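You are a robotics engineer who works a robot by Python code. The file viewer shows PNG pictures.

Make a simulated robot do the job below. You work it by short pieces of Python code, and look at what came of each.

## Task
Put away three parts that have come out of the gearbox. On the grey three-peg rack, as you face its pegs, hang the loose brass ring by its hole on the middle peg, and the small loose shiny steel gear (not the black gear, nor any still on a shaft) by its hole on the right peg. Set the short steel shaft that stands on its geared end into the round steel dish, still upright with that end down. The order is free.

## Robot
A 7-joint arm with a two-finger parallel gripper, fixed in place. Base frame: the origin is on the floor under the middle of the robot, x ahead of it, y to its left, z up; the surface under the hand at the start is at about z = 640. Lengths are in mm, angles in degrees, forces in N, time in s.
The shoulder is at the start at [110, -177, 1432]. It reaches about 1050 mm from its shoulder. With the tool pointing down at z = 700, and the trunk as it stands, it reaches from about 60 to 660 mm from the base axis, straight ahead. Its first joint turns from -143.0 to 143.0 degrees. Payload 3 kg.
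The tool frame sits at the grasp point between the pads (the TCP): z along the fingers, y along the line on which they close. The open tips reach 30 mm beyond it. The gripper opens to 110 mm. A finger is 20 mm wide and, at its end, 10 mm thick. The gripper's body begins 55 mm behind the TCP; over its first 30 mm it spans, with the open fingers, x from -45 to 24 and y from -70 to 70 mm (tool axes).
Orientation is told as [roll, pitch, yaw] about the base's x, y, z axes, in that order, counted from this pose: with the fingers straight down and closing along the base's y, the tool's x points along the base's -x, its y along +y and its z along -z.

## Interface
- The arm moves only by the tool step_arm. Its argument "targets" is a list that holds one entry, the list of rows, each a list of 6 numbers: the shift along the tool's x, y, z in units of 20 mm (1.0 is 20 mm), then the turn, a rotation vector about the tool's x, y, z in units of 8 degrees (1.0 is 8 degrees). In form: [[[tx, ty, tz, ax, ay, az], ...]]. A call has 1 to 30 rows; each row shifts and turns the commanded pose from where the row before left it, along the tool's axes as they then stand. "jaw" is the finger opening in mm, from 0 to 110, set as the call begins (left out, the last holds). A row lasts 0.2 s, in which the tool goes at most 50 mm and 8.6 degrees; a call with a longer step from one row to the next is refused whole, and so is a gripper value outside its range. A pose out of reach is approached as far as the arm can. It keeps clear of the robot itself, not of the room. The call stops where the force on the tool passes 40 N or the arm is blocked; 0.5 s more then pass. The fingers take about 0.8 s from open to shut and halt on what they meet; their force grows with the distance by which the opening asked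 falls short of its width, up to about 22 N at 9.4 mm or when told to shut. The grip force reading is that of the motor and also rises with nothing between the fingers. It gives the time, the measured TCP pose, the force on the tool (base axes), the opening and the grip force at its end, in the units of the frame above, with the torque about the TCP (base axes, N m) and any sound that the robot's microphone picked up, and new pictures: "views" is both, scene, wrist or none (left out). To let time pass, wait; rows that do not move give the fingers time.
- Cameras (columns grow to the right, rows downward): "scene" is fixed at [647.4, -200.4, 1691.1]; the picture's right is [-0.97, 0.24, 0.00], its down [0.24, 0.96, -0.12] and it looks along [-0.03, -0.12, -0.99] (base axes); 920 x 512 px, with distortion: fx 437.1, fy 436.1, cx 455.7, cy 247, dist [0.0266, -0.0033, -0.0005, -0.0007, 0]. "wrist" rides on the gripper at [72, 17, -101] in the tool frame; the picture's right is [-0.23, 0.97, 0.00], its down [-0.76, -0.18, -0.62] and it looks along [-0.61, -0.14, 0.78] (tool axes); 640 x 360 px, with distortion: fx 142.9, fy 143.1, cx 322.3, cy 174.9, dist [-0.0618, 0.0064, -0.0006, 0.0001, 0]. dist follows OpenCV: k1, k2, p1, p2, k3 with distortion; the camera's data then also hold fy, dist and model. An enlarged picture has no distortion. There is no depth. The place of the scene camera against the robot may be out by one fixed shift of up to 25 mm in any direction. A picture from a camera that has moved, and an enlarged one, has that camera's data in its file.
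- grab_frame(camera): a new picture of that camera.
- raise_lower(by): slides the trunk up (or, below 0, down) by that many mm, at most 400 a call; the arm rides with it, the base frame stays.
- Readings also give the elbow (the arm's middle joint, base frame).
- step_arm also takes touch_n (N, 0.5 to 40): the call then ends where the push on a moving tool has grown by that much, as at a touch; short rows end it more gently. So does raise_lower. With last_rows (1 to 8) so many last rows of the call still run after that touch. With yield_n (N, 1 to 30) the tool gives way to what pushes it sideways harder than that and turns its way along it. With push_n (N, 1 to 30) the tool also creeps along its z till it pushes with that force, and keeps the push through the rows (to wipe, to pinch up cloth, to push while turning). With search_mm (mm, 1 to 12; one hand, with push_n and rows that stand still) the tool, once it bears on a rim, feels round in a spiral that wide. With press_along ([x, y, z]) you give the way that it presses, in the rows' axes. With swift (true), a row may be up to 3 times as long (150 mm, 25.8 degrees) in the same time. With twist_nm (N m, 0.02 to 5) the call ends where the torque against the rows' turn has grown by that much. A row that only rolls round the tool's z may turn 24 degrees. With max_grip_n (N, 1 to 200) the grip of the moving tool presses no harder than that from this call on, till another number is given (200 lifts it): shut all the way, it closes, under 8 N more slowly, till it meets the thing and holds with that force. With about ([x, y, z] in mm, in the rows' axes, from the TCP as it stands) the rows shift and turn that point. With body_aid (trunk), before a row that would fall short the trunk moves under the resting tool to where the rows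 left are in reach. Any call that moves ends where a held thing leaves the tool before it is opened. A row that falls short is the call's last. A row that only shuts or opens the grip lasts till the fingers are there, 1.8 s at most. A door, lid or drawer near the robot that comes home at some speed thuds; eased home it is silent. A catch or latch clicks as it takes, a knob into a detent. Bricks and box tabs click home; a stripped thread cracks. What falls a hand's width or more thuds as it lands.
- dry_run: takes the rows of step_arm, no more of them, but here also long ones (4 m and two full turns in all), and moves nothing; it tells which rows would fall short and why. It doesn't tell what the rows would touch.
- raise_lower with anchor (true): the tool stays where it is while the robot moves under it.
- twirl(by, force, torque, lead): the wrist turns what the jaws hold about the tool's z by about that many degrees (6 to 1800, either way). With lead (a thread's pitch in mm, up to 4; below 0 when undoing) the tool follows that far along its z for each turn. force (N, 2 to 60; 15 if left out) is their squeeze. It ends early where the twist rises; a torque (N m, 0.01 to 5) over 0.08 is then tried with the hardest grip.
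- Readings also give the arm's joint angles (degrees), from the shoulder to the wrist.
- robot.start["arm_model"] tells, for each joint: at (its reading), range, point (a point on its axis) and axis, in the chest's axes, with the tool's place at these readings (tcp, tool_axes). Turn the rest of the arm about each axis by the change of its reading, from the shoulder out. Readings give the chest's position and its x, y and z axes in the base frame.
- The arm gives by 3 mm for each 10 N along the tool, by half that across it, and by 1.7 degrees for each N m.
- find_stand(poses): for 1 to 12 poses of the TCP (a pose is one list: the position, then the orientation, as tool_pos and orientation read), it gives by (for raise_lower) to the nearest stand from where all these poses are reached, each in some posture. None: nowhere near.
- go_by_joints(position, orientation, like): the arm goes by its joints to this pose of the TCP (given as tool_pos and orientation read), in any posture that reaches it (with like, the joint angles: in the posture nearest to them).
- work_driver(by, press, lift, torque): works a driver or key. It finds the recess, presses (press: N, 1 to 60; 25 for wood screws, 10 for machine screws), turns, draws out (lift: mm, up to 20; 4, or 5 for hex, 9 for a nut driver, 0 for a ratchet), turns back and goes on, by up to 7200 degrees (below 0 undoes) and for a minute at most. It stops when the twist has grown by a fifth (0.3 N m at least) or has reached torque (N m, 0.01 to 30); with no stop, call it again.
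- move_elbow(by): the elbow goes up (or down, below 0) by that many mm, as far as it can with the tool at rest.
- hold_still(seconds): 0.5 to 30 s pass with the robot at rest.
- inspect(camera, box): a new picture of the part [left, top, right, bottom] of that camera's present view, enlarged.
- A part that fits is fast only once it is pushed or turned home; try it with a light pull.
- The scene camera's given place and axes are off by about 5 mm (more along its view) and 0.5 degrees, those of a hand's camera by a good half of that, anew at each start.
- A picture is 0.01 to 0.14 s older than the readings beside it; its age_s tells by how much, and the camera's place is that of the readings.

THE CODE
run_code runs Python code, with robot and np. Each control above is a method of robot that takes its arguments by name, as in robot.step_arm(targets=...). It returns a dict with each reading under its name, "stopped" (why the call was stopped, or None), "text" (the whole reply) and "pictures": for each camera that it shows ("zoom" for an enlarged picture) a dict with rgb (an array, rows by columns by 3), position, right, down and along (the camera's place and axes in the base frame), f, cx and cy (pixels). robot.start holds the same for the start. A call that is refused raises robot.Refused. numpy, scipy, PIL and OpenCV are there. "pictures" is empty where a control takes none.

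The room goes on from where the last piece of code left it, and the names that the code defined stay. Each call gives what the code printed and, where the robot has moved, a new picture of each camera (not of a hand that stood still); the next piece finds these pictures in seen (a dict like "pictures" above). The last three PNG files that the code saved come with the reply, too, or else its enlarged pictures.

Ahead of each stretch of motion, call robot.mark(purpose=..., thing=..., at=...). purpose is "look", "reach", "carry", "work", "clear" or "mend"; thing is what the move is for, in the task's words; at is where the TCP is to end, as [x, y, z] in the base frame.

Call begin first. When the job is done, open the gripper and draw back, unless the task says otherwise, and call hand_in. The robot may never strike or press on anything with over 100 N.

Request:
begin()

```text
The code runs in /workdir/runs/start0.
time: 0.0
tool_pos: [631.5, -430.3, 961.2]
orientation: [0.1, -0.1, 0.0]
wrist_force: [0.5, -0.6, 0.7]
torque: [-0.03, 0.02, 0.03]
opening: 110.0
grip_force: 0.1
joint angles: [69.5, 15.5, -36.3, 13.7, -48.3, -39.4, -30.7]
elbow: [445.3, -317.8, 1161.0]
trunk travel left (down, up): [-739.0, 151.0]
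chest position: [2.6, -3.2, 1346.7]
chest axes: [[1.0, 0.0, -0.0017], [0.0, 1.0, 0.0022], [0.0017, -0.0022, 1.0]]
at 0 s; pictures: scene, wrist
```

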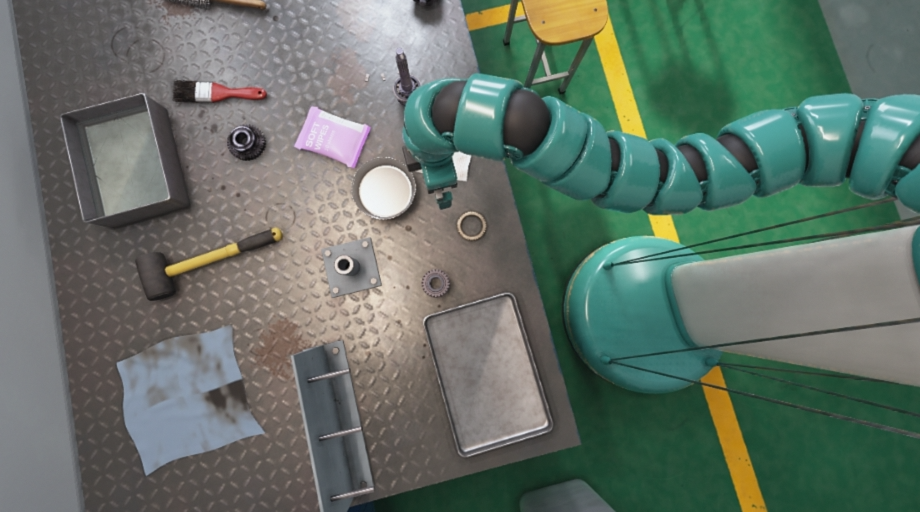

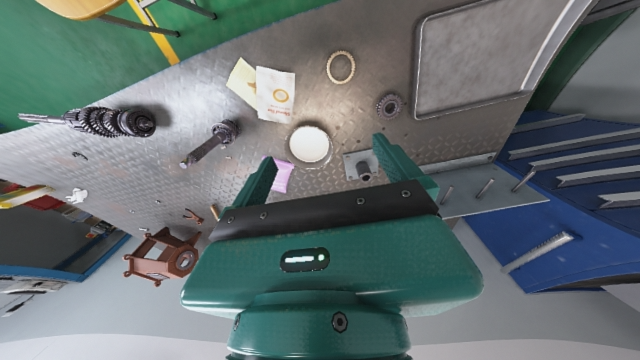

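```python
import numpy as np, cv2, json
from PIL import Image
print(robot.start.keys())
for k,v in robot.start.items():
    if k!='pictures': print(k, v)
for k,p in robot.start['pictures'].items():
    print(k,{a:b for a,b in p.items() if a!='rgb'})
Z={}
def zoom(name,cam,box):
    r=robot.inspect(camera=cam,box=box)
    p=r['pictures']['zoom']; Z[name]=p
    Image.fromarray(p['rgb']).save(name+'.png')
    print(name,p['rgb'].shape,{a:b for a,b in p.items() if a!='rgb'})
    return p
zoom('s_rack','scene',[270,330,410,512])
zoom('s_parts','scene',[400,195,510,310])
zoom('s_shaft','scene',[340,35,480,230])
```

```text
dict_keys(['stopped', 'text', 'time', 'tool_pos', 'orientation', 'wrist_force', 'torque', 'opening', 'grip_force', 'joint angles', 'elbow', 'trunk travel left (down, up)', 'chest position', 'chest axes', 'pictures', 'arm_model'])
stopped None
text time: 0.0
tool_pos: [631.5, -430.3, 961.2]
orientation: [0.1, -0.1, 0.0]
wrist_force: [0.5, -0.6, 0.7]
torque: [-0.03, 0.02, 0.03]
opening: 110.0
grip_force: 0.1
joint angles: [69.5, 15.5, -36.3, 13.7, -48.3, -39.4, -30.7]
elbow: [445.3, -317.8, 1161.0]
trunk travel left (down, up): [-739.0, 151.0]
chest position: [2.6, -3.2, 1346.7]
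chest axes: [[1.0, 0.0, -0.0017], [0.0, 1.0, 0.0022], [0.0017, -0.0022, 1.0]]
time 0.0
tool_pos [631.5, -430.3, 961.2]
orientation [0.1, -0.1, 0.0]
wrist_force [0.5, -0.6, 0.7]
torque [-0.03, 0.02, 0.03]
opening 110.0
grip_force 0.1
joint angles [69.5, 15.5, -36.3, 13.7, -48.3, -39.4, -30.7]
elbow [445.3, -317.8, 1161.0]
trunk travel left (down, up) [-739.0, 151.0]
chest position [2.6, -3.2, 1346.7]
chest axes [[1.0, 0.0, -0.0017], [0.0, 1.0, 0.0022], [0.0017, -0.0022, 1.0]]
arm_model {'at': [69.51, 15.49, -36.34, 13.66, -48.3, -39.37, -30.68], 'range': [[-141.0, 141.0], [-24.0, 37.0], [-36.0, 36.0], [-17.0, 37.0], [-164.0, 164.0], [-39.0, 39.0], [-172.0, 172.0]], 'point': [[107.5, -174.0, 85.7], [125.7, -222.2, -117.8], [191.9, -288.7, -198.6], [441.5, -314.3, -182.6], [490.8, -343.5, -151.6], [626.2, -424.0, -186.2], [626.4, -424.2, -246.2]], 'axis': [[0.0017, -0.0022, -1.0], [-2.8102, -1.0502, -0.0025], [-0.4797, 1.2871, -1.4537], [-0.1413, -3.016, -2.6237], [0.7572, -0.4485, 0.4748], [-1.5315, -2.5797, 0.0055], [0.0027, -0.0038, -1.0]], 'slides': [False, False, False, False, False, False, False], 'tcp': [626.7, -424.7, -381.2], 'tool_axes': [[-1.0, 0.0002, -0.0027], [0.0002, 1.0, -0.0038], [0.0027, -0.0038, -1.0]]}
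scene {'position': array([ 647.4, -200.4, 1691.1]), 'right': array([-0.9708,  0.24  ,  0.    ]), 'down': array([ 0.2383,  0.9638, -0.12  ]), 'along': array([-0.0288, -0.1165, -0.9928]), 'f': 437.1, 'cx': 455.7, 'cy': 247.0, 'fy': 436.1, 'dist': array([ 0.0266, -0.0033, -0.0005, -0.0007,  0.    ]), 'model': 'radial', 'age_s': 0.088}
wrist {'position': array([ 556.6, -412.5, 1062. ]), 'right': array([2.273e-01, 9.738e-01, 9.000e-04]), 'down': array([ 0.762 , -0.1785,  0.6224]), 'along': array([ 0.6063, -0.1408, -0.7826]), 'f': 142.9, 'cx': 322.3, 'cy': 174.9, 'fy': 143.1, 'dist': array([-0.0618,  0.0064, -0.0006,  0.0001,  0.    ]), 'model': 'radial', 'age_s': 0.09}
s_rack (511, 920, 3) {'position': array([ 647.4, -200.4, 1691.1]), 'right': array([-0.9708,  0.24  ,  0.    ]), 'down': array([ 0.2383,  0.9638, -0.12  ]), 'along': array([-0.0288, -0.1165, -0.9928]), 'f': 1237.0, 'cx': 784.9, 'cy': -234.3, 'age_s': 0.088}
s_parts (511, 920, 3) {'position': array([ 647.4, -200.4, 1691.1]), 'right': array([-0.9708,  0.24  ,  0.    ]), 'down': array([ 0.2383,  0.9638, -0.12  ]), 'along': array([-0.0288, -0.1165, -0.9928]), 'f': 1939.5, 'cx': 463.0, 'cy': 231.1, 'age_s': 0.088}
s_shaft (511, 920, 3) {'position': array([ 647.4, -200.4, 1691.1]), 'right': array([-0.9708,  0.24  ,  0.    ]), 'down': array([ 0.2383,  0.9638, -0.12  ]), 'along': array([-0.0288, -0.1165, -0.9928]), 'f': 1151.0, 'cx': 579.9, 'cy': 555.7, 'age_s': 0.088}
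at 0 s; pictures: s_rack.png, s_parts.png, s_shaft.png
```

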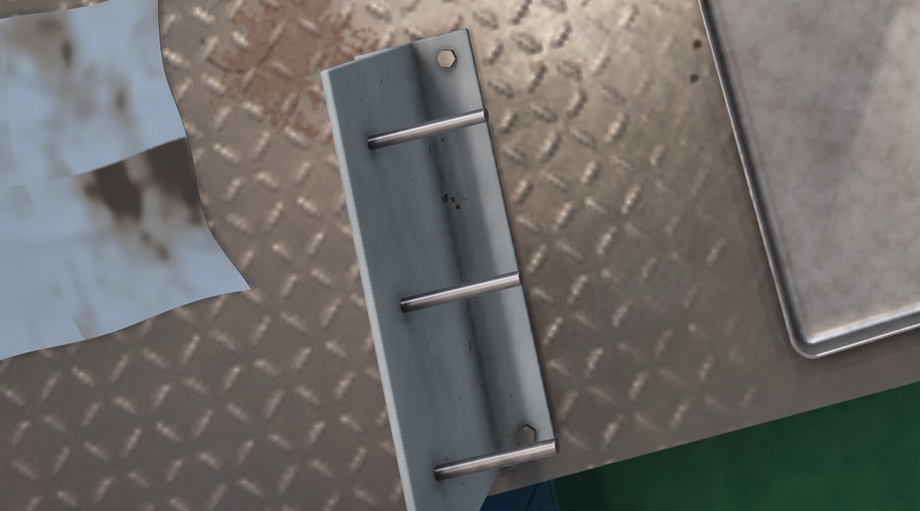

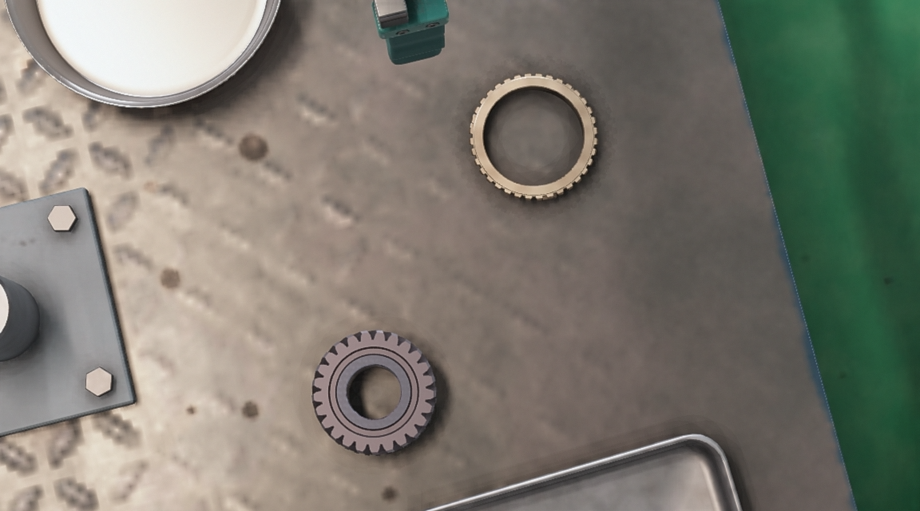

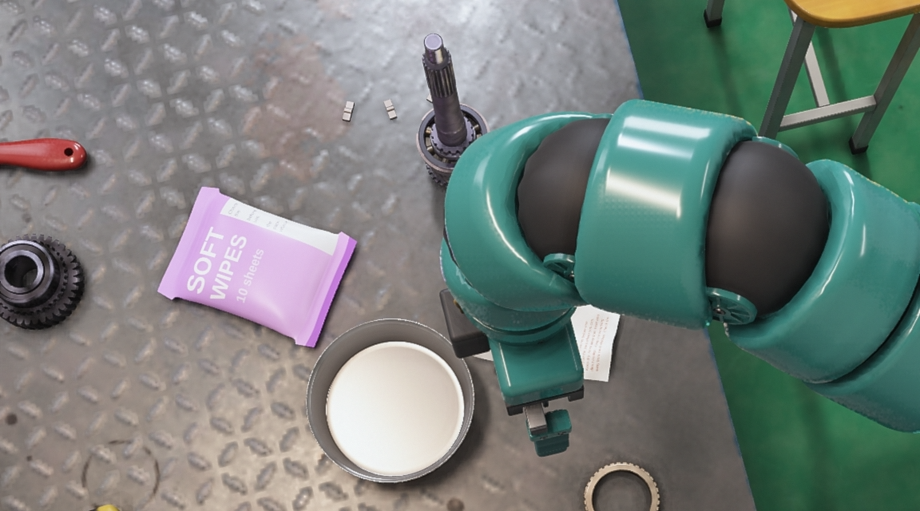

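```python
zoom('w_shaft','wrist',[160,95,280,185])
zoom('w_parts','wrist',[280,40,420,180])
zoom('w_rack','wrist',[420,135,560,225])
```

```text
w_shaft (358, 640, 3) {'position': array([ 556.6, -412.5, 1062. ]), 'right': array([2.273e-01, 9.738e-01, 9.000e-04]), 'down': array([ 0.762 , -0.1785,  0.6224]), 'along': array([ 0.6063, -0.1408, -0.7826]), 'f': 516.2, 'cx': 721.0, 'cy': 318.1, 'age_s': 0.09}
w_parts (358, 640, 3) {'position': array([ 556.6, -412.5, 1062. ]), 'right': array([2.273e-01, 9.738e-01, 9.000e-04]), 'down': array([ 0.762 , -0.1785,  0.6224]), 'along': array([ 0.6063, -0.1408, -0.7826]), 'f': 337.4, 'cx': 247.4, 'cy': 345.8, 'age_s': 0.09}
w_rack (358, 640, 3) {'position': array([ 556.6, -412.5, 1062. ]), 'right': array([2.273e-01, 9.738e-01, 9.000e-04]), 'down': array([ 0.762 , -0.1785,  0.6224]), 'along': array([ 0.6063, -0.1408, -0.7826]), 'f': 488.2, 'cx': -326.4, 'cy': 157.3, 'age_s': 0.09}
at 0 s; pictures: w_shaft.png, w_parts.png, w_rack.png
```

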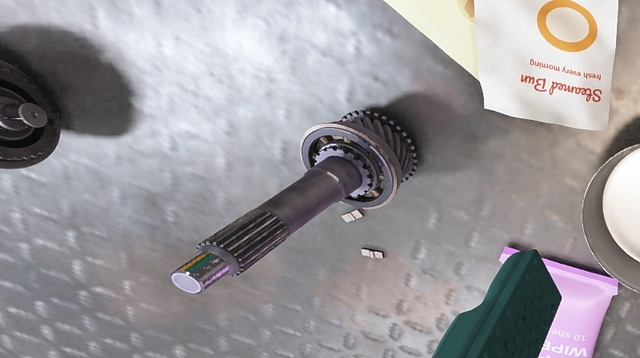

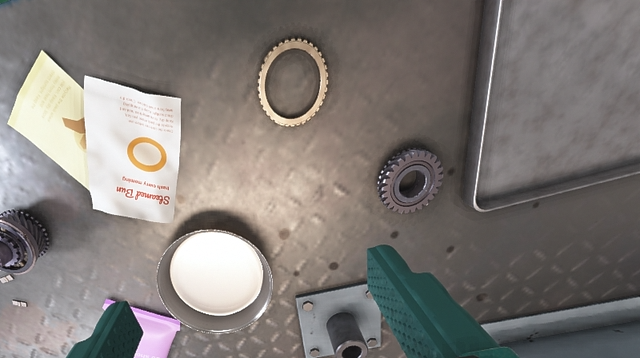

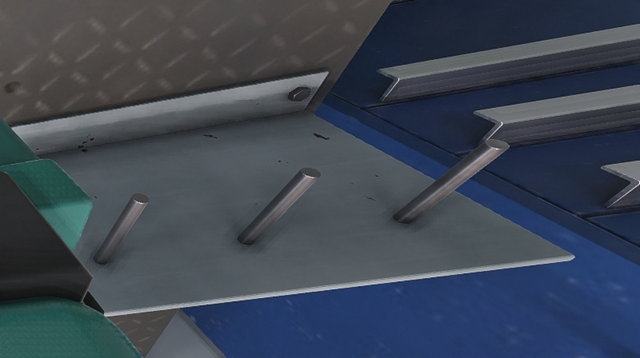

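```python
zoom('w_left','wrist',[0,70,260,220])
zoom('s_top','scene',[330,0,500,110])
zoom('w_right','wrist',[380,0,640,300])
```

```text
w_left (358, 640, 3) {'position': array([ 556.6, -412.5, 1062. ]), 'right': array([2.273e-01, 9.738e-01, 9.000e-04]), 'down': array([ 0.762 , -0.1785,  0.6224]), 'along': array([ 0.6063, -0.1408, -0.7826]), 'f': 297.4, 'cx': 769.7, 'cy': 249.7, 'age_s': 0.09}
s_top (511, 920, 3) {'position': array([ 647.4, -200.4, 1691.1]), 'right': array([-0.9708,  0.24  ,  0.    ]), 'down': array([ 0.2383,  0.9638, -0.12  ]), 'along': array([-0.0288, -0.1165, -0.9928]), 'f': 2053.8, 'cx': 649.7, 'cy': 1152.8, 'age_s': 0.088}
w_right (358, 640, 3) {'position': array([ 556.6, -412.5, 1062. ]), 'right': array([2.273e-01, 9.738e-01, 9.000e-04]), 'down': array([ 0.762 , -0.1785,  0.6224]), 'along': array([ 0.6063, -0.1408, -0.7826]), 'f': 146.7, 'cx': 238.3, 'cy': 209.5, 'age_s': 0.09}
at 0 s; pictures: w_left.png, s_top.png, w_right.png
```

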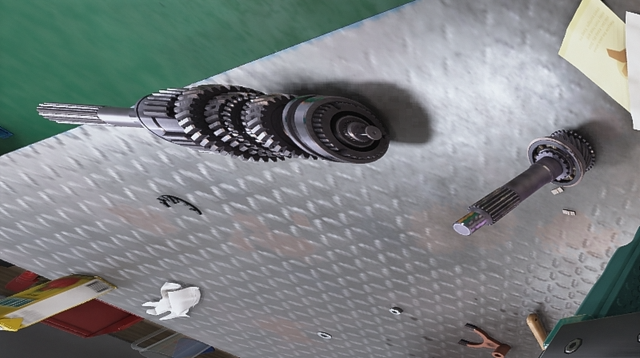

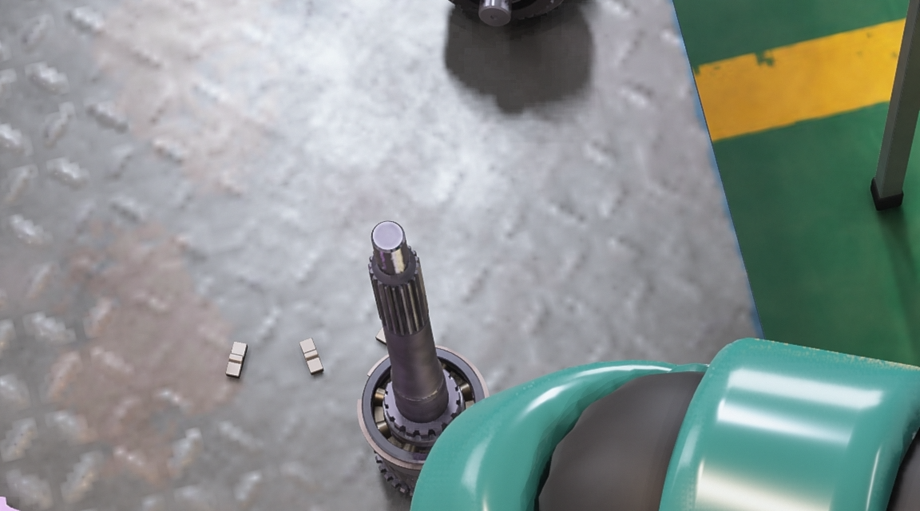

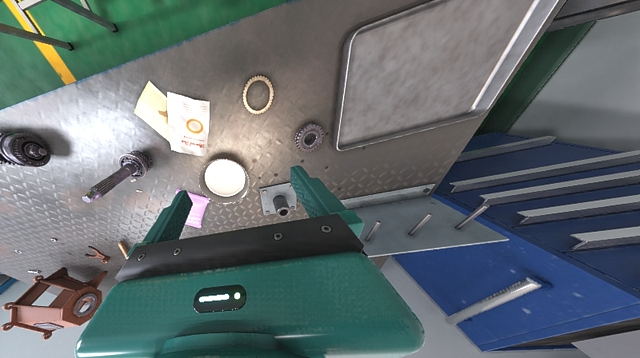

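```python
from scipy.spatial.transform import Rotation as Rot
from scipy.optimize import least_squares
def ray(p,uv):
    u,v=uv
    if 'dist' in p:
        K=np.array([[p['f'],0,p['cx']],[0,p.get('fy',p['f']),p['cy']],[0,0,1]])
        x,y=cv2.undistortPointsIter(np.array([[[u,v]]],float),K,np.array(p['dist']),None,None,(3,100,1e-9))[0,0]
    else:
        x=(u-p['cx'])/p['f']; y=(v-p['cy'])/p['f']
    d=x*np.array(p['right'])+y*np.array(p['down'])+np.array(p['along'])
    return np.array(p['position'],float), d/np.linalg.norm(d)
def onz(p,uv,z,sh=np.zeros(3)):
    o,d=ray(p,uv); o=o+sh
    return o+d*(z-o[2])/d[2]
def proj(p,X,sh=np.zeros(3)):
    X=np.atleast_2d(X)-np.array(p['position'])-sh
    c=np.stack([X@p['right'],X@p['down'],X@p['along']],1)
    x=c[:,0]/c[:,2]; y=c[:,1]/c[:,2]
    if 'dist' in p:
        k1,k2,p1,p2,k3=p['dist']; r2=x*x+y*y; s=1+k1*r2+k2*r2**2+k3*r2**3
        x,y=x*s+2*p1*x*y+p2*(r2+2*x*x), y*s+p1*(r2+2*y*y)+2*p2*x*y
    return np.stack([p['f']*x+p['cx'],p.get('fy',p['f'])*y+p['cy']],1)
def tri(rays):
    A=np.zeros((3,3));b=np.zeros(3)
    for o,d in rays:
        M=np.eye(3)-np.outer(d,d);A+=M;b+=M@o
    X=np.linalg.solve(A,b)
    return X,[round(float(np.linalg.norm(np.cross(X-o,d))),1) for o,d in rays]
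np.set_printoptions(precision=1,suppress=True)
C={'ring':(('s_parts',(534,136)),('w_parts',(293,82))),
'gear':(('s_parts',(374,392)),('w_parts',(412,182))),
'shafttop':(('s_top',(388,236)),('w_shaft',(186,282))),
'dishbottom':(('s_shaft',(396,407)),('w_parts',(216,271))),
'pegR tip':(('s_rack',(485,116)),('w_rack',(141,198))),
'pegM tip':(('s_rack',(518,278)),('w_rack',(311,173))),
'pegL tip':(('s_rack',(556,446)),('w_rack',(498,144))),
'pegR base':(('s_rack',(370,143)),('w_rack',(101,260))),
'pegM base':(('s_rack',(403,305)),('w_rack',(246,239))),
'pegL base':(('s_rack',(437,472)),('w_rack',(402,218))),
'key1':(('s_top',(237,360)),('w_shaft',(372,253))),
'key2':(('s_top',(312,357)),('w_shaft',(352,216))),
'bolt1':(('s_parts',(62,218)),('w_parts',(308,306))),
'boltrack':(('s_rack',(527,434)),('w_rack',(299,95))),
}
for k,(a,b) in C.items():
    print(k,*tri([ray(Z[a[0]],a[1]),ray(Z[b[0]],b[1])]), onz(Z[a[0]],a[1],640),onz(Z[b[0]],b[1],640))
zoom('s_hand','scene',[395,130,485,215])
```

```text
ring [ 568.2 -367.5  633.3] [2.5, 2.5] [ 566.4 -365.5  640. ] [ 570.3 -369.1  640. ]
gear [ 686.4 -251.2  649.9] [2.5, 2.5] [ 684.6 -250.2  640. ] [ 691.7 -248.7  640. ]
shafttop [ 639.8 -722.2  838.8] [3.3, 3.3] [ 634.6 -846.5  640. ] [ 718.6 -992.9  640. ]
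dishbottom [ 750.7 -502.4  633. ] [0.5, 0.5] [ 750.1 -500.9  640. ] [ 747.4 -500.4  640. ]
pegR tip [ 891.5 -115.6  784.5] [2.9, 2.9] [927.9 -99.8 640. ] [1069.7   36.5  640. ]
pegM tip [892.5  -1.1 784.4] [2.6, 2.6] [929.1  32.4 640. ] [1070.7  210.9  640. ]
pegL tip [891.5 114.3 784. ] [3.0, 3.0] [927.2 166.1 640. ] [1069.2  385.2  640. ]
pegR base [ 977.1 -116.1  777.2] [2.4, 2.4] [1024.7 -101.4  640. ] [1182.6   24.6  640. ]
pegM base [977.5  -0.8 775.6] [2.3, 2.3] [1024.4   30.5  640. ] [1179.8  192.5  640. ]
pegL base [977.8 114.1 775.3] [2.7, 2.7] [1024.   162.4  640. ] [1180.2  360.9  640. ]
key1 [ 731.1 -796.2  638.1] [1.7, 1.7] [ 729.9 -796.5  640. ] [ 731.2 -792.9  640. ]
key2 [ 691.4 -786.1  641.5] [1.9, 1.9] [ 690.2 -788.4  640. ] [ 693.1 -785.7  640. ]
bolt1 [ 828.  -384.1  643.7] [1.6, 1.6] [ 827.9 -383.3  640. ] [ 831.4 -385.3  640. ]
boltrack [952.7 152.3 632.7] [3.3, 3.3] [947.9 151.6 640. ] [948.9 141.2 640. ]
s_hand (511, 920, 3) {'position': array([ 647.4, -200.4, 1691.1]), 'right': array([-1. ,  0.2,  0. ]), 'down': array([ 0.2,  1. , -0.1]), 'along': array([-0. , -0.1, -1. ]), 'f': 2629.0, 'cx': 554.3, 'cy': 703.7, 'age_s': 0.088}
at 0 s; pictures: s_hand.png
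```

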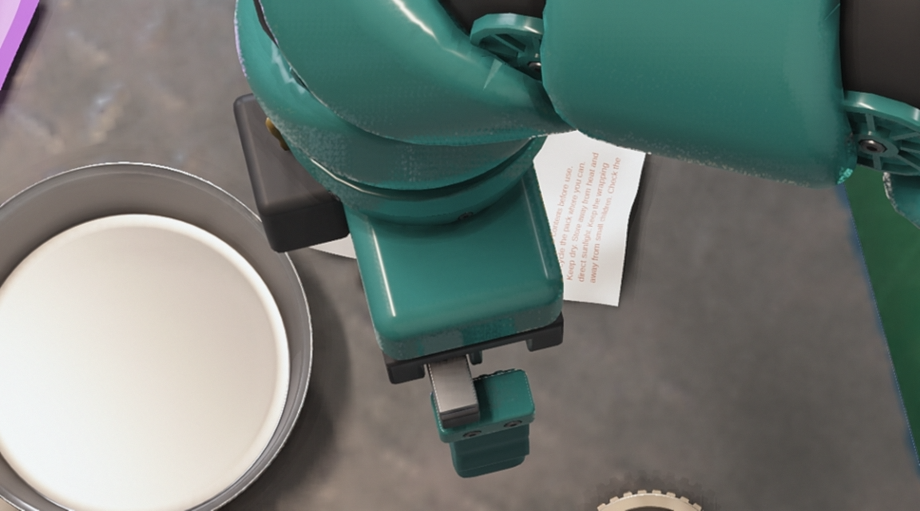

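```python
def Rtool(o):
    return Rot.from_euler('xyz',o,degrees=True).as_matrix()@np.diag([-1.,1,-1])
def ori(R):
    return Rot.from_matrix(R@np.diag([-1.,1,-1])).as_euler('xyz',degrees=True)
P0=np.array(robot.start['tool_pos']);R0=Rtool(robot.start['orientation'])
for pt in [(-10,65,30),(10,65,30),(-10,55,30),(10,55,30),(-45,70,-55),(24,70,-55)]:
    print(pt,proj(Z['s_hand'],P0+R0@np.array(pt)))
zoom('s_ring','scene',[447,205,497,246])
zoom('s_gear','scene',[411,262,461,303])
zoom('w_gear','wrist',[362,85,418,125])
```

```text
(-10, 65, 30) [[439.2 468.9]]
(10, 65, 30) [[505.2 452.9]]
(-10, 55, 30) [[431.2 436.6]]
(10, 55, 30) [[497.1 420.6]]
(-45, 70, -55) [[299.8 450.1]]
(24, 70, -55) [[555.9 388.3]]
s_ring (511, 920, 3) {'position': array([ 647.4, -200.4, 1691.1]), 'right': array([-1. ,  0.2,  0. ]), 'down': array([ 0.2,  1. , -0.1]), 'along': array([-0. , -0.1, -1. ]), 'f': 5433.8, 'cx': 257.6, 'cy': 523.4, 'age_s': 0.088}
s_gear (511, 920, 3) {'position': array([ 647.4, -200.4, 1691.1]), 'right': array([-1. ,  0.2,  0. ]), 'down': array([ 0.2,  1. , -0.1]), 'along': array([-0. , -0.1, -1. ]), 'f': 5444.8, 'cx': 705.1, 'cy': -187.8, 'age_s': 0.088}
w_gear (358, 640, 3) {'position': array([ 556.6, -412.5, 1062. ]), 'right': array([0.2, 1. , 0. ]), 'down': array([ 0.8, -0.2,  0.6]), 'along': array([ 0.6, -0.1, -0.8]), 'f': 1161.7, 'cx': -253.5, 'cy': 768.4, 'age_s': 0.09}
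at 0 s; pictures: s_ring.png, s_gear.png, w_gear.png
```

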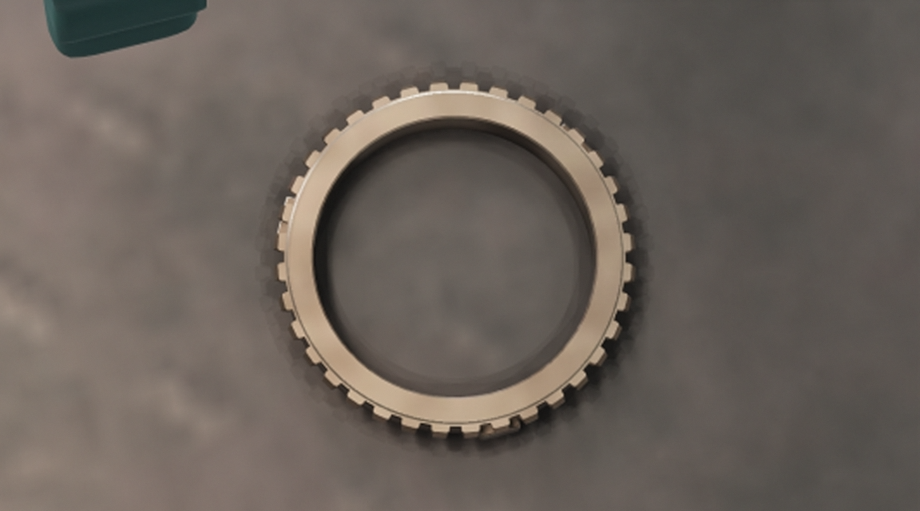

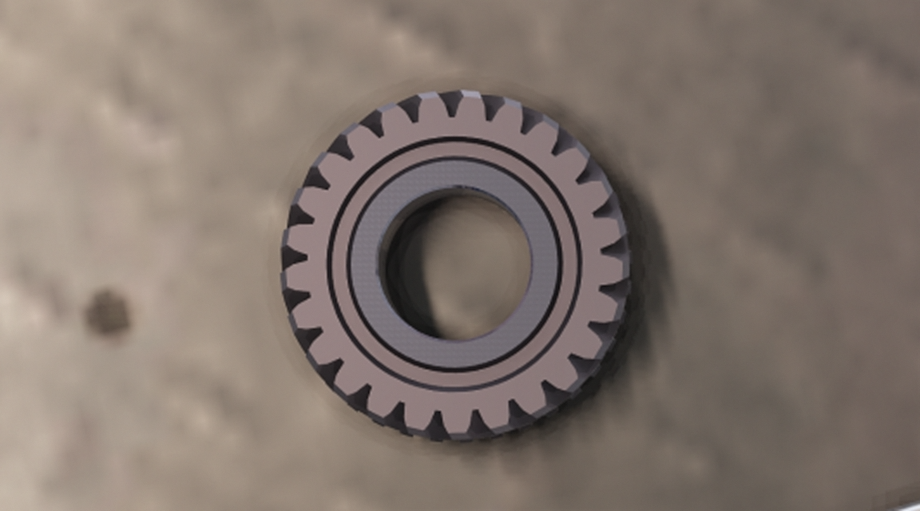

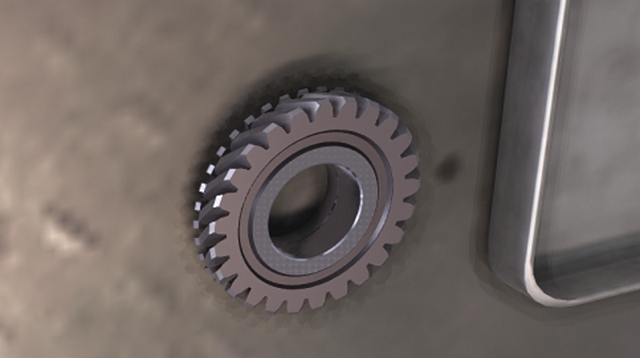

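```python
print(Rtool([0,-84,0]))
poses={'ring':[571,-368,671,0,0,0],'gear':[690,-250,671,0,0,0],
'pegMpre':[835,-1,790,0,-84,0],'pegM':[925,-1,760,0,-84,0],
'pegRpre':[835,-116,790,0,-84,0],'pegR':[925,-116,772,0,-84,0],
'shaftpre':[642,-722,900,0,0,0],'shaft':[642,-722,795,0,0,0],'dishup':[752,-502,870,0,0,0],'dish':[752,-502,797,0,0,0]}
for k,v in poses.items():
    r=robot.find_stand(poses=[v]); print(k,r['text'])
r=robot.find_stand(poses=list(poses.values())); print(r)
```

```text
[[-0.1  0.   1. ]
 [ 0.   1.   0. ]
 [-1.   0.  -0.1]]
ring by: -100.0
gear by: -200.0
pegMpre by: -300.0
pegM by: -400.0
pegRpre by: -200.0
pegR by: -400.0
shaftpre by: None
shaft by: None
dishup by: None
dish by: None
{'stopped': None, 'text': 'by: None', 'by': None, 'pictures': {}}
at 0 s; pictures: scene, wrist
```

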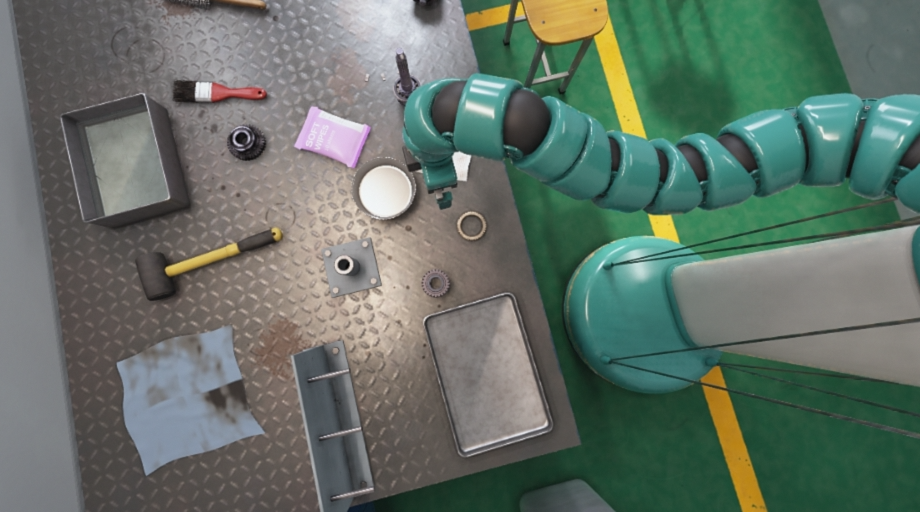

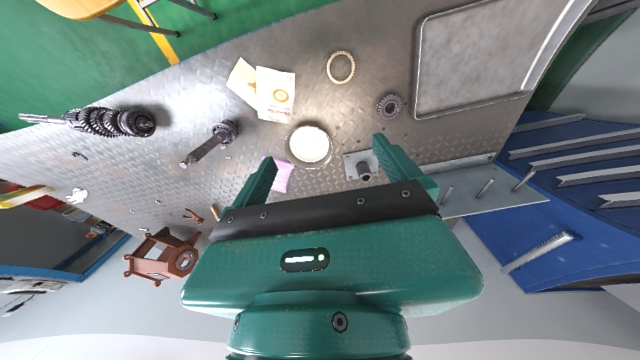

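```python
AM=robot.start['arm_model']
q0=np.array(AM['at']);PT=np.array(AM['point']);AX=np.array(AM['axis']);RG=np.array(AM['range'])
CH0=np.array(robot.start['chest position']);CA=np.array(robot.start['chest axes']).T
def fk(q,dz=0,full=False):
    R=np.eye(3);t=np.zeros(3);pts=[]
    for i in range(7):
        pts.append(R@PT[i]+t)
        Ri=Rot.from_rotvec(AX[i]*np.radians(q[i]-q0[i])).as_matrix()
        ti=PT[i]-Ri@PT[i]
        t=R@ti+t;R=R@Ri
    p=R@np.array(AM['tcp'])+t;Rt=R@np.array(AM['tool_axes']).T
    c=CH0+[0,0,dz]
    if full: return c+CA@p,CA@Rt,np.array([c+CA@x for x in pts])
    return c+CA@p,CA@Rt
print(fk(q0,0,True))
def ik(p,R,dz,qi,w=0.02):
    def f(q):
        pp,RR=fk(q,dz)
        return np.r_[pp-p,Rot.from_matrix(RR@R.T).as_rotvec()*300,w*(q-qi)*np.linalg.norm(AX,axis=1)]
    s=least_squares(f,np.clip(qi,RG[:,0]+.01,RG[:,1]-.01),bounds=(RG[:,0],RG[:,1]))
    return s.x,np.linalg.norm(s.fun[:6])
import itertools
for pitch in [-15,-30,-45,-60,-75,-90]:
    out=[]
    for nm,p,yaw in [('shaft',[642,-722,800],-45),('dish',[752,-502,805],-27)]:
        out.append(robot.find_stand(poses=[p+[0,pitch,yaw],[p[0],p[1],p[2]+60,0,pitch,yaw]])['by'])
    print(pitch,out)
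```

```text
(array([ 628.7, -427.1,  963.5]), array([[-1.,  0.,  0.],
       [ 0.,  1., -0.],
       [-0., -0., -1.]]), array([[ 110.2, -177.4, 1431.8],
       [ 128.1, -225.1, 1228.2],
       [ 194.2, -291.5, 1147.1],
       [ 443.8, -317.1, 1162.7],
       [ 493.1, -346.4, 1193.5],
       [ 628.5, -426.8, 1158.5],
       [ 628.6, -426.9, 1098.5]]))
-15 [None, -300.0]
-30 [-300.0, -200.0]
-45 [-200.0, -200.0]
-60 [-200.0, -200.0]
-75 [-200.0, -200.0]
-90 [-300.0, -200.0]
at 0 s; pictures: scene, wrist
```

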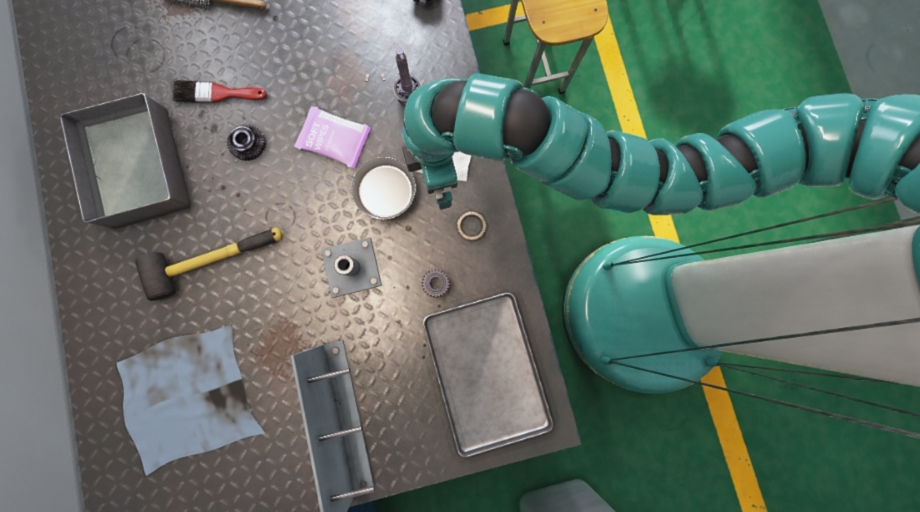

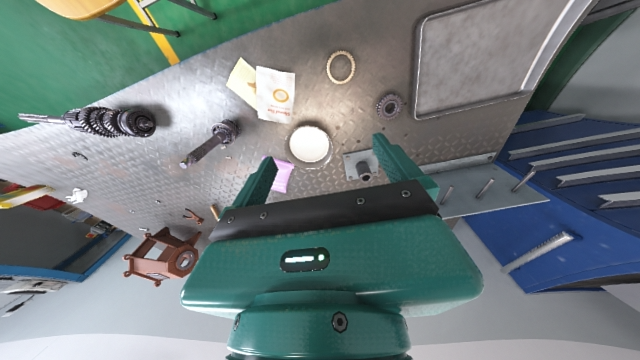

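```python
poses={'ring':[571,-368,671,0,0,0],'ringup':[571,-368,760,0,0,0],'gear':[690,-250,671,0,0,0],'gearup':[690,-250,740,0,0,0],
'pegMpre':[835,-1,790,0,-82,0],'pegM':[925,-1,760,0,-82,0],
'pegRpre':[835,-116,790,0,-82,0],'pegR':[925,-116,772,0,-82,0],
'shaftpre':[590,-670,850,0,-60,-45],'shaft':[642,-722,790,0,-60,-45],'dishup':[752,-502,870,0,-60,-27],'dish':[752,-502,797,0,-60,-27]}
print(robot.find_stand(poses=list(poses.values()))['by'])
rng=np.random.default_rng(0)
for dz in [-250,-300,-350,-400]:
    print('dz',dz)
    q=q0.copy()
    for k,v in poses.items():
        q,e=ik(np.array(v[:3],float),Rtool(v[3:]),dz,q)
        pts=fk(q,dz,True)[2]
        print(' ',k,q,round(e,1),'elbow',pts[3],'wrist',pts[5])
```

```text
None
dz -250
  ring [ 51.    9.4 -36.   23.7 -75.  -39.  -56.5] 19.1 elbow [ 451.9 -182.   852. ] wrist [ 570.4 -361.2  853.1]
  ringup [ 43.5  11.8 -36.   26.2 -83.9 -39.  -62.1] 74.4 elbow [ 459.9 -146.8  873.6] wrist [ 559.2 -334.2  908.1]
  gear [ 42.6  15.4 -29.2  15.2 -41.4 -39.  -14.9] 0.0 elbow [ 482.6 -194.8  874.7] wrist [ 690. -250.  866.]
  gearup [ 53.6  18.8 -35.4  11.1 -35.8 -39.   -4.4] 0.0 elbow [ 476.  -233.5  943.7] wrist [ 690.  -250.1  935. ]
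  pegMpre [  8.5  12.8 -24.8  18.7 -50.  -12.1   6.7] 0.0 elbow [427.1  -4.1 821.4] wrist [641.9  -1.1 817.2]
  pegM [ -7.2  18.4  -6.3  12.3 -33.6  -9.2  26.2] 51.0 elbow [482.5 -39.7 852.2] wrist [692.8 -28.9 809.6]
  pegRpre [ -7.8  12.3   4.5  25.1  -1.7 -18.6   8.4] 0.0 elbow [ 438.2 -130.   750.4] wrist [ 641.9 -116.   817.2]
  pegR [  4.6  19.1  -5.9  11.4 -14.5  -7.4   8. ] 19.7 elbow [ 507.5 -121.8  864.4] wrist [ 714.4 -122.2  806.5]
  shaftpre [ 14.3  15.3  36.   18.6  48.3 -23.4   9.4] 0.0 elbow [ 305.7 -418.4  908.7] wrist [ 470.6 -550.7  947.5]
  shaft [ 31.8  19.5  15.9  14.6  23.8 -19.9  -5.4] 0.0 elbow [ 377.9 -443.7  886.7] wrist [ 522.5 -602.6  887.5]
  dishup [  3.3  18.3  27.1  19.3  34.8 -25.6   6. ] 0.0 elbow [ 411.7 -347.4  903.8] wrist [ 601.5 -425.4  967.5]
  dish [  4.8  15.8  25.2  19.1  33.  -22.8   7.6] 0.0 elbow [ 404.8 -345.3  861.7] wrist [ 601.5 -425.4  894.5]
dz -300
  ring [ 77.2  30.2 -36.   -3.9   0.5 -24.8  -5.3] 0.0 elbow [ 419.6 -353.9 1017.8] wrist [ 571.1 -368.1  866. ]
  ringup [ 81.   37.  -36.   -3.3  20.1 -28.1 -12.3] 1.0 elbow [ 400.5 -331.1 1078.5] wrist [ 572.  -368.5  954.5]
  gear [ 44.   26.8 -23.8   1.9  -7.1 -30.3   3. ] 0.0 elbow [ 501.3 -259.9  968.2] wrist [ 690.  -250.1  866. ]
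  gearup [ 45.9  29.9 -24.4   1.9  -0.2 -32.5   2.8] 0.0 elbow [ 490.9 -259.9 1015.1] wrist [ 690.  -250.1  935. ]
  pegMpre [  6.1  27.   -9.4  -3.6  40.3   6.7 -39.7] 0.0 elbow [ 521.2 -105.4  961.1] wrist [641.9  -1.1 817.2]
  pegM [ -2.3  21.3   0.2   4.5  73.9   0.2 -73.4] 42.1 elbow [ 515.1 -123.9  851.3] wrist [692.9 -16.8 795.6]
  pegRpre [ 46.   22.4 -27.8  -0.6  42.9   4.7 -59.6] 0.0 elbow [ 497.5 -243.3  912.7] wrist [ 641.9 -116.   817.2]
  pegR [  4.1  20.7  -6.2  11.2 -16.9  -8.7  10.4] 6.7 elbow [ 515.  -117.   843.1] wrist [ 725.7 -118.1  801. ]
  shaftpre [  2.2  26.8  36.    4.9  38.2 -17.6 -32.2] 0.0 elbow [ 356.5 -372.1  983.3] wrist [ 470.6 -550.6  947.5]
  shaft [ 27.2  24.8  18.5   7.4  27.4 -16.3 -19.6] 0.0 elbow [ 391.6 -437.6  930.1] wrist [ 522.5 -602.6  887.5]
  dishup [ -6.1  29.1  27.6   4.7  26.1 -17.2 -26.4] 0.0 elbow [ 432.  -298.5 1003.9] wrist [ 601.5 -425.4  967.5]
  dish [ -6.   25.2  29.    4.6  39.2 -15.2 -30.9] 0.0 elbow [ 433.3 -305.2  953.2] wrist [ 601.5 -425.4  894.5]
dz -350
  ring [ 78.9  34.2 -36.   -3.8  12.2 -26.3  -9.7] 0.0 elbow [ 409.9 -340.5 1005.4] wrist [ 571.1 -368.1  866. ]
  ringup [ 83.6  37.  -36.    0.4  20.8 -33.3  -9.7] 18.7 elbow [ 393.3 -344.  1028.5] wrist [ 590.8 -377.   950.4]
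  gear [ 48.8  28.3 -26.8   2.9  -4.3 -32.8   4.1] 0.0 elbow [ 489.7 -264.3  942.2] wrist [ 690.  -250.1  866. ]
  gearup [ 49.3  31.2 -26.1   3.6   2.9 -35.5   3.7] 0.0 elbow [ 480.9 -263.5  982.2] wrist [ 690.  -250.1  935. ]
  pegMpre [  9.4  15.  -28.1  21.7 -46.3 -17.2  -5.4] 0.0 elbow [433.7   6.7 764.7] wrist [641.9  -1.1 817.2]
  pegM [ -7.7  21.6  -7.   11.4 -36.5 -11.2  28.6] 26.4 elbow [495.8 -29.1 811.3] wrist [709.4 -15.  793.7]
  pegRpre [ -2.8  14.9  -0.2  27.8  -3.3 -24.7   1. ] 0.0 elbow [ 469.6 -118.8  688.9] wrist [ 641.9 -116.   817.2]
  pegR [  3.   21.2  -5.1  13.7 -11.1 -12.3   5.3] 0.1 elbow [ 517.  -118.7  801.4] wrist [ 731.8 -116.1  799.2]
  shaftpre [ 11.7  20.7  36.   17.4  43.8 -27.1   0.9] 0.0 elbow [ 327.7 -411.7  867.3] wrist [ 470.6 -550.7  947.5]
  shaft [ 28.4  22.8  18.5  14.7  23.7 -23.4  -6.1] 0.0 elbow [ 384.2 -443.2  847.3] wrist [ 522.5 -602.6  887.5]
  dishup [  1.3  23.4  26.6  17.7  30.  -28.4  -1.1] 0.0 elbow [ 430.9 -334.6  873.7] wrist [ 601.5 -425.4  967.5]
  dish [  1.2  19.7  28.2  18.3  35.1 -25.9   3.3] 0.0 elbow [ 415.8 -341.3  826.6] wrist [ 601.5 -425.4  894.5]
dz -400
  ring [ 81.5  37.  -36.   -2.5  20.1 -29.2 -11.8] 5.9 elbow [ 399.1 -333.8  978.5] wrist [ 576.8 -370.7  863.5]
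  ringup [ 86.4  37.  -36.    4.5  23.  -38.5  -6.2] 24.3 elbow [ 384.8 -357.7  978.5] wrist [ 597.2 -380.3  955.2]
  gear [ 52.4  29.3 -28.9   4.8  -1.8 -36.1   4.8] 0.0 elbow [ 480.  -267.7  907.5] wrist [ 690.  -250.1  866. ]
  gearup [ 50.4  32.1 -26.2   5.8   5.5 -39.    4.3] 0.0 elbow [ 476.  -266.1  943.7] wrist [ 690.  -250.1  935. ]
  pegMpre [  28.1   28.3  -36.    -8.9 -117.8  -17.3  131.5] 0.1 elbow [453.  -62.6 899. ] wrist [642.   -0.9 817.3]
  pegM [  -6.4   25.    -8.2   -4.5 -138.9  -11.2  142.4] 22.2 elbow [501.5 -27.5 823.9] wrist [712.3 -12.7 784.9]
  pegRpre [ -42.3   19.8   22.6    3.9 -118.1    0.6  139.3] 0.0 elbow [448.  -43.6 759.5] wrist [ 641.9 -116.   817.2]
  pegR [  -2.3   23.4   -3.6   -0.7 -147.1   -5.9  147.2] 0.1 elbow [518.4 -92.3 792. ] wrist [ 731.9 -116.   799.2]
  shaftpre [   4.    30.9   26.1   -5.1 -144.5    4.9  137.8] 0.0 elbow [ 407.7 -346.   929. ] wrist [ 470.6 -550.6  947.6]
  shaft [  27.8   27.6   11.2   -3.7 -145.3    3.4  145.6] 0.0 elbow [ 435.7 -406.6  873. ] wrist [ 522.6 -602.6  887.6]
  dishup [  -3.5   31.3   19.6   -5.2 -154.     4.7  148.1] 0.0 elbow [ 460.6 -266.1  937.1] wrist [ 601.6 -425.3  967.6]
  dish [  -6.8   27.6   20.9   -3.6 -137.4    4.4  138.5] 0.0 elbow [ 474.8 -252.5  879.2] wrist [ 601.6 -425.3  894.6]
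at 0 s; pictures: scene, wrist
```

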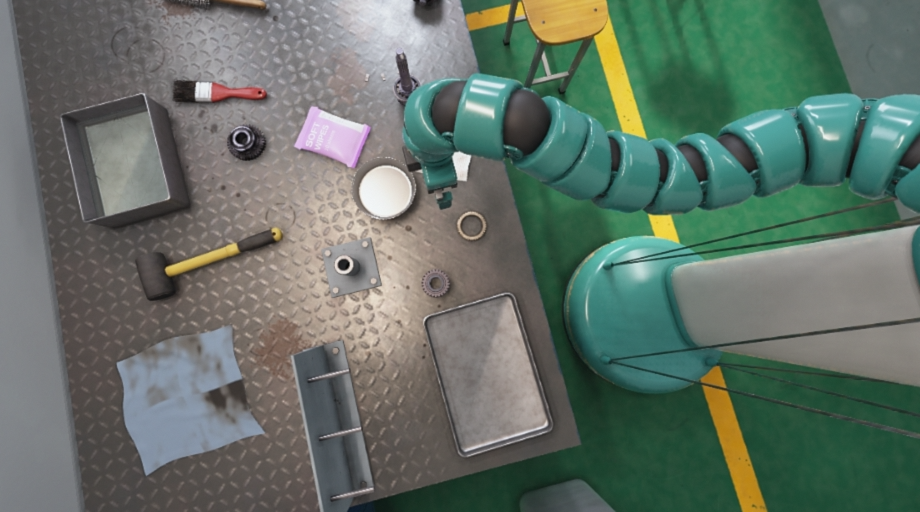

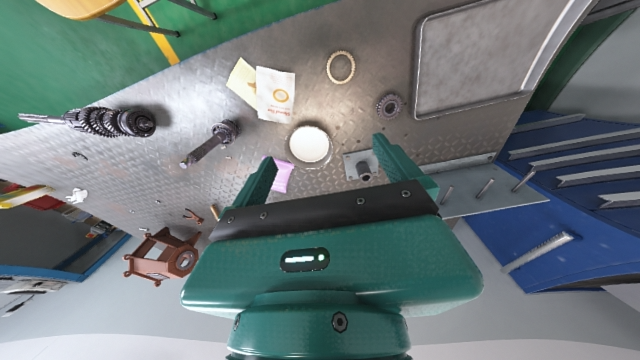

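```python
def bestik(p,R,dz,seeds):
    b=None
    for s in seeds:
        q,e=ik(np.array(p,float),R,dz,np.array(s,float),w=0.005)
        if b is None or e<b[1]-0.3: b=(q,e)
    return b
for dz in [-300,-330,-360,-390,-420,-450]:
    s=f'dz {dz}: '
    for pitch,yaw in [(-82,0),(-80,8),(-75,8)]:
        q,e=bestik([960,-1,760],Rtool([0,pitch,yaw]),dz,[[0,24,-5,3,0,-5,0],[0,20,-10,8,-30,-5,20]])
        s+=f'({pitch},{yaw}) {fk(q,dz)[0]} {ori(fk(q,dz)[1])} | '
    print(s)
    for p,o in [([571,-368,671],[0,0,0]),([571,-368,700],[0,0,0]),([600,-340,720],[0,-15,0]),([690,-250,671],[0,0,0]),([690,-250,710],[0,0,0])]:
        q,e=bestik(p,Rtool(o),dz,[[77,30,-36,-3,0,-25,-5],[44,27,-24,2,-7,-30,3]])
        print('    ',p,q,round(e,1))
for x in [895,905,915,925]:
    print(x,[robot.find_stand(poses=[[x,-1,760,0,pt,yw]])['by'] for pt,yw in [(-82,0),(-80,8),(-75,8)]])
print(robot.find_stand(poses=[[571,-368,671,0,0,0],[905,-1,760,0,-80,8]])['by'])
print(robot.find_stand(poses=[[690,-250,671,0,0,0],[928,-116,772,0,-82,0]])['by'])
```

```text
dz -300: (-82,0) [901.6 -20.2 775.1] [  3.6 -80.5   0.3] | (-80,8) [906.2 -14.4 771.9] [  1.2 -79.7   8. ] | (-75,8) [905.6 -14.2 770.7] [  1.1 -75.4   8. ] | 
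     [571, -368, 671] [ 77.2  30.2 -36.   -3.9   0.5 -24.8  -5.3] 0.0
     [571, -368, 700] [ 78.1  32.5 -36.   -3.9   7.4 -25.6  -7.9] 0.0
     [600, -340, 720] [ 77.   36.1 -36.   -6.8  22.7 -18.4 -14.4] 0.0
     [690, -250, 671] [ 45.9  26.3 -25.2   2.5  -8.6 -30.9   3.5] 0.0
     [690, -250, 710] [ 47.3  28.1 -25.8   2.4  -4.5 -32.    3.7] 0.0
dz -330: (-82,0) [906.1 -18.4 771.3] [  3.2 -81.    0.2] | (-80,8) [911.  -13.2 768.5] [  1.1 -80.    8. ] | (-75,8) [910.  -13.1 767.5] [  1.  -75.7   8. ] | 
     [571, -368, 671] [ 78.1  32.6 -36.   -3.9   7.6 -25.6  -8. ] 0.0
     [571, -368, 700] [ 79.3  34.9 -36.   -3.8  14.2 -26.6 -10.4] 0.0
     [600, -340, 720] [ 78.4  37.  -36.   -5.5  24.8 -20.7 -14.5] 13.4
     [690, -250, 671] [ 47.   27.7 -25.7   2.4  -5.4 -31.8   3.7] 0.0
     [690, -250, 710] [ 47.8  29.5 -25.8   2.5  -1.2 -33.1   3.6] 0.0
dz -360: (-82,0) [909.7 -17.  768. ] [  2.9 -81.4   0.1] | (-80,8) [914.8 -12.1 765.7] [  1.  -80.2   8. ] | (-75,8) [913.2 -12.2 764.7] [  0.9 -75.9   8. ] | 
     [571, -368, 671] [ 79.4  35.  -36.   -3.7  14.4 -26.7 -10.5] 0.0
     [571, -368, 700] [ 81.   37.  -36.   -3.3  20.1 -28.1 -12.3] 1.0
     [600, -340, 720] [ 80.   37.  -36.   -3.2  24.1 -24.  -12.2] 29.7
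     [690, -250, 671] [ 47.7  29.1 -25.8   2.5  -2.2 -32.7   3.6] 0.0
     [690, -250, 710] [ 47.9  30.8 -25.4   2.8   1.9 -34.2   3.3] 0.0
dz -390: (-82,0) [912.4 -15.9 765.1] [  2.7 -81.7   0. ] | (-80,8) [917.4 -11.4 763.3] [  0.9 -80.5   8. ] | (-75,8) [915.3 -11.7 762.4] [  0.8 -76.1   8. ] | 
     [571, -368, 671] [ 81.   37.  -36.   -3.2  20.1 -28.2 -12.3] 1.5
     [571, -368, 700] [ 82.5  37.  -36.   -1.1  20.4 -31.2 -10.9] 13.0
     [600, -340, 720] [ 81.8  37.  -36.   -0.5  24.  -27.8  -9.7] 41.4
     [690, -250, 671] [ 47.9  30.4 -25.5   2.7   1.  -33.8   3.4] 0.0
     [690, -250, 710] [ 47.4  32.  -24.5   3.1   4.7 -35.4   2.8] 0.0
dz -420: (-82,0) [914.1 -15.1 762.6] [  2.5 -82.1  -0. ] | (-80,8) [918.8 -11.  761.2] [  0.8 -80.7   8. ] | (-75,8) [916.1 -11.4 760.2] [  0.8 -76.3   8. ] | 
     [571, -368, 671] [ 82.6  37.  -36.   -1.   20.4 -31.3 -10.8] 13.4
     [571, -368, 700] [ 84.1  37.  -36.    1.2  21.1 -34.4  -9.1] 20.9
     [600, -340, 720] [ 83.6  37.  -36.    2.3  24.6 -31.6  -6.9] 47.7
     [690, -250, 671] [ 47.6  31.6 -24.8   3.    3.9 -35.    3. ] 0.0
     [690, -250, 710] [ 46.3  33.1 -23.3   3.5   7.1 -36.7   2.3] 0.0
dz -450: (-82,0) [914.7 -14.7 760.3] [  2.4 -82.4  -0.1] | (-80,8) [919.  -10.8 759.2] [  0.8 -80.9   8. ] | (-75,8) [915.8 -11.4 758.1] [  0.7 -76.5   8. ] | 
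     [571, -368, 671] [ 84.2  37.  -36.    1.3  21.1 -34.5  -9.1] 21.1
     [571, -368, 700] [ 85.8  37.  -36.    3.7  22.4 -37.5  -7. ] 24.2
     [600, -340, 720] [ 85.4  37.  -36.    5.1  25.9 -35.1  -3.7] 48.7
     [690, -250, 671] [ 46.7  32.8 -23.7   3.3   6.4 -36.3   2.5] 0.0
     [690, -250, 710] [ 44.5  33.9 -21.6   4.    8.8 -38.2   1.7] 0.0
895 [-400.0, -400.0, -400.0]
905 [-400.0, -400.0, -400.0]
915 [-400.0, -400.0, -400.0]
925 [-400.0, -400.0, -400.0]
-200.0
-500.0
at 0 s; pictures: scene, wrist
```

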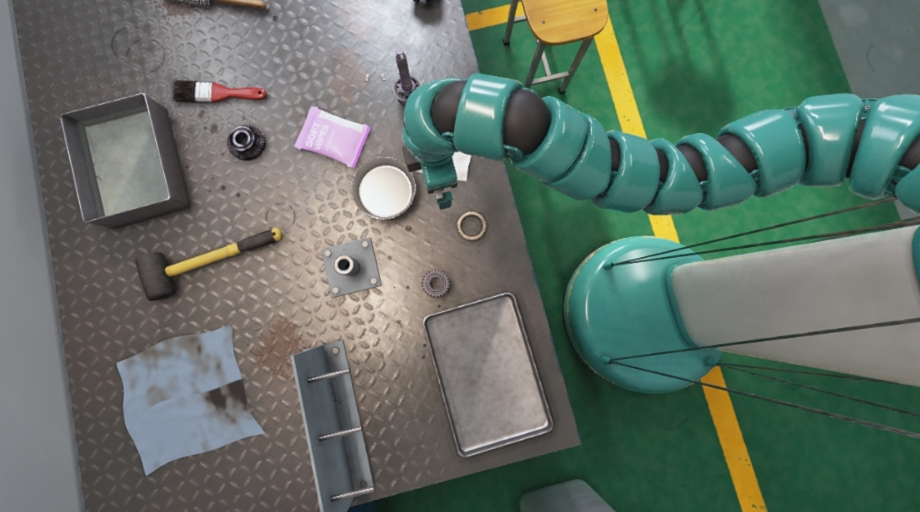

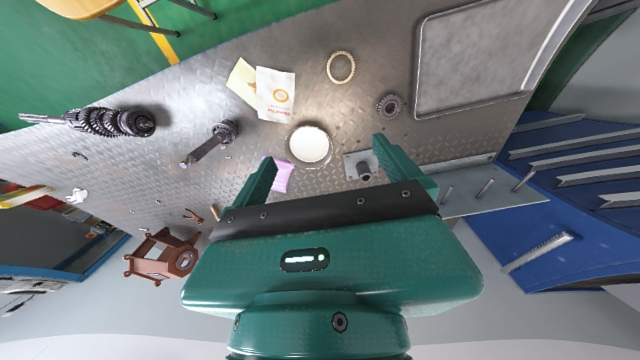

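```python
from scipy.spatial.transform import Slerp
from scipy.interpolate import PchipInterpolator, CubicSpline
cur={'p':P0.copy(),'R':R0.copy(),'r':robot.start}
def rows_from(poses,p=None,R=None):
    p=cur['p'] if p is None else p; R=cur['R'] if R is None else R
    rows=[]
    for pn,Rn in poses:
        t=R.T@(pn-p); rv=Rot.from_matrix(R.T@Rn).as_rotvec(degrees=True)
        rows.append([float(x) for x in np.r_[t/20,rv/8]]); p,R=pn,Rn
    return rows
def path(wps,v=35.,w=6.5,n=None,p=None,R=None,ease=(True,True)):
    """smooth path through waypoints [(pos,ori)], v mm/row, w deg/row at most"""
    p=cur['p'] if p is None else p; R=cur['R'] if R is None else R
    Ps=[p]+[np.array(a,float) for a,b in wps]
    Rs=[R]+[(Rtool(b) if np.ndim(b)==1 else b) for a,b in wps]
    rv=np.array([Rot.from_matrix(x@R.T).as_rotvec() for x in Rs]); Ps=np.array(Ps)
    d=[max(np.linalg.norm(Ps[i+1]-Ps[i])/v,np.degrees(Rot.from_matrix(Rs[i+1]@Rs[i].T).magnitude())/w,1e-3) for i in range(len(Ps)-1)]
    s=np.r_[0,np.cumsum(d)]
    fp=PchipInterpolator(s,Ps);fr=PchipInterpolator(s,rv)
    ss=np.linspace(0,s[-1],400);PP=fp(ss);RR=Rot.from_rotvec(fr(ss))
    dd=np.maximum(np.linalg.norm(np.diff(PP,axis=0),axis=1)/v,np.degrees((RR[1:]*RR[:-1].inv()).magnitude())/w)
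    L=np.r_[0,np.cumsum(dd+1e-9)]
    if n is None: n=int(np.ceil(L[-1]+1.0*ease[0]+1.0*ease[1]))
    wt=np.ones(n)
    if n>=4:
        if ease[0]: wt[0]=.3;wt[1]=.7
        if ease[1]: wt[-1]=.3;wt[-2]=min(.7,wt[-2])
    u=np.cumsum(wt)/wt.sum()*L[-1]
    sk=np.interp(u,L,ss)
    return [(fp(x),Rot.from_rotvec(fr(x)).as_matrix()@R) for x in sk]
def upd(r,show=True):
    cur['p']=np.array(r['tool_pos'],float);cur['R']=Rtool(r['orientation']);cur['r']=r
    if show: print(r['text'])
    return r
def go(poses,**kw):
    return upd(robot.step_arm(targets=[rows_from(poses)],**kw))
def dry(poses):
    r=robot.dry_run(targets=[rows_from(poses)]);print(r['text']);return r
r=dry(path([([571,-368,871],[0,0,0])]))
r=dry(path([([571,-368,671],[0,0,0])]))
r=dry(path([([905,-1,1160],[0,-80,8])]))
r=dry(path([([925,-1,1160],[0,-80,8])]))
print(r.keys())
for dz in [-100,-150,-200,-230]:
    q=q0.copy()
    for t in np.linspace(0,1,8):
        p=(1-t)*(P0+[0,0,dz])+t*np.array([571,-368,671])
        q,e=ik(p,Rtool([0,0,0]),dz,q)
    print(dz,q,e)
```

```text
every row is in reach
every row is in reach
every row is in reach
every row is in reach
dict_keys(['stopped', 'text', 'every row is in reach', 'pictures'])
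-100 [ 62.3   5.4 -33.   17.2 -62.  -32.3 -43. ] 0.00046797828231118834
-150 [ 59.1   6.1 -35.4  19.9 -67.9 -34.9 -49. ] 0.0008881269956219302
-200 [ 54.8   7.9 -36.   22.2 -71.6 -37.7 -53.7] 0.0012100973773625436
-230 [ 52.6   9.  -36.   23.2 -73.5 -39.  -55.6] 5.516477083453231
at 0 s; pictures: scene, wrist
```

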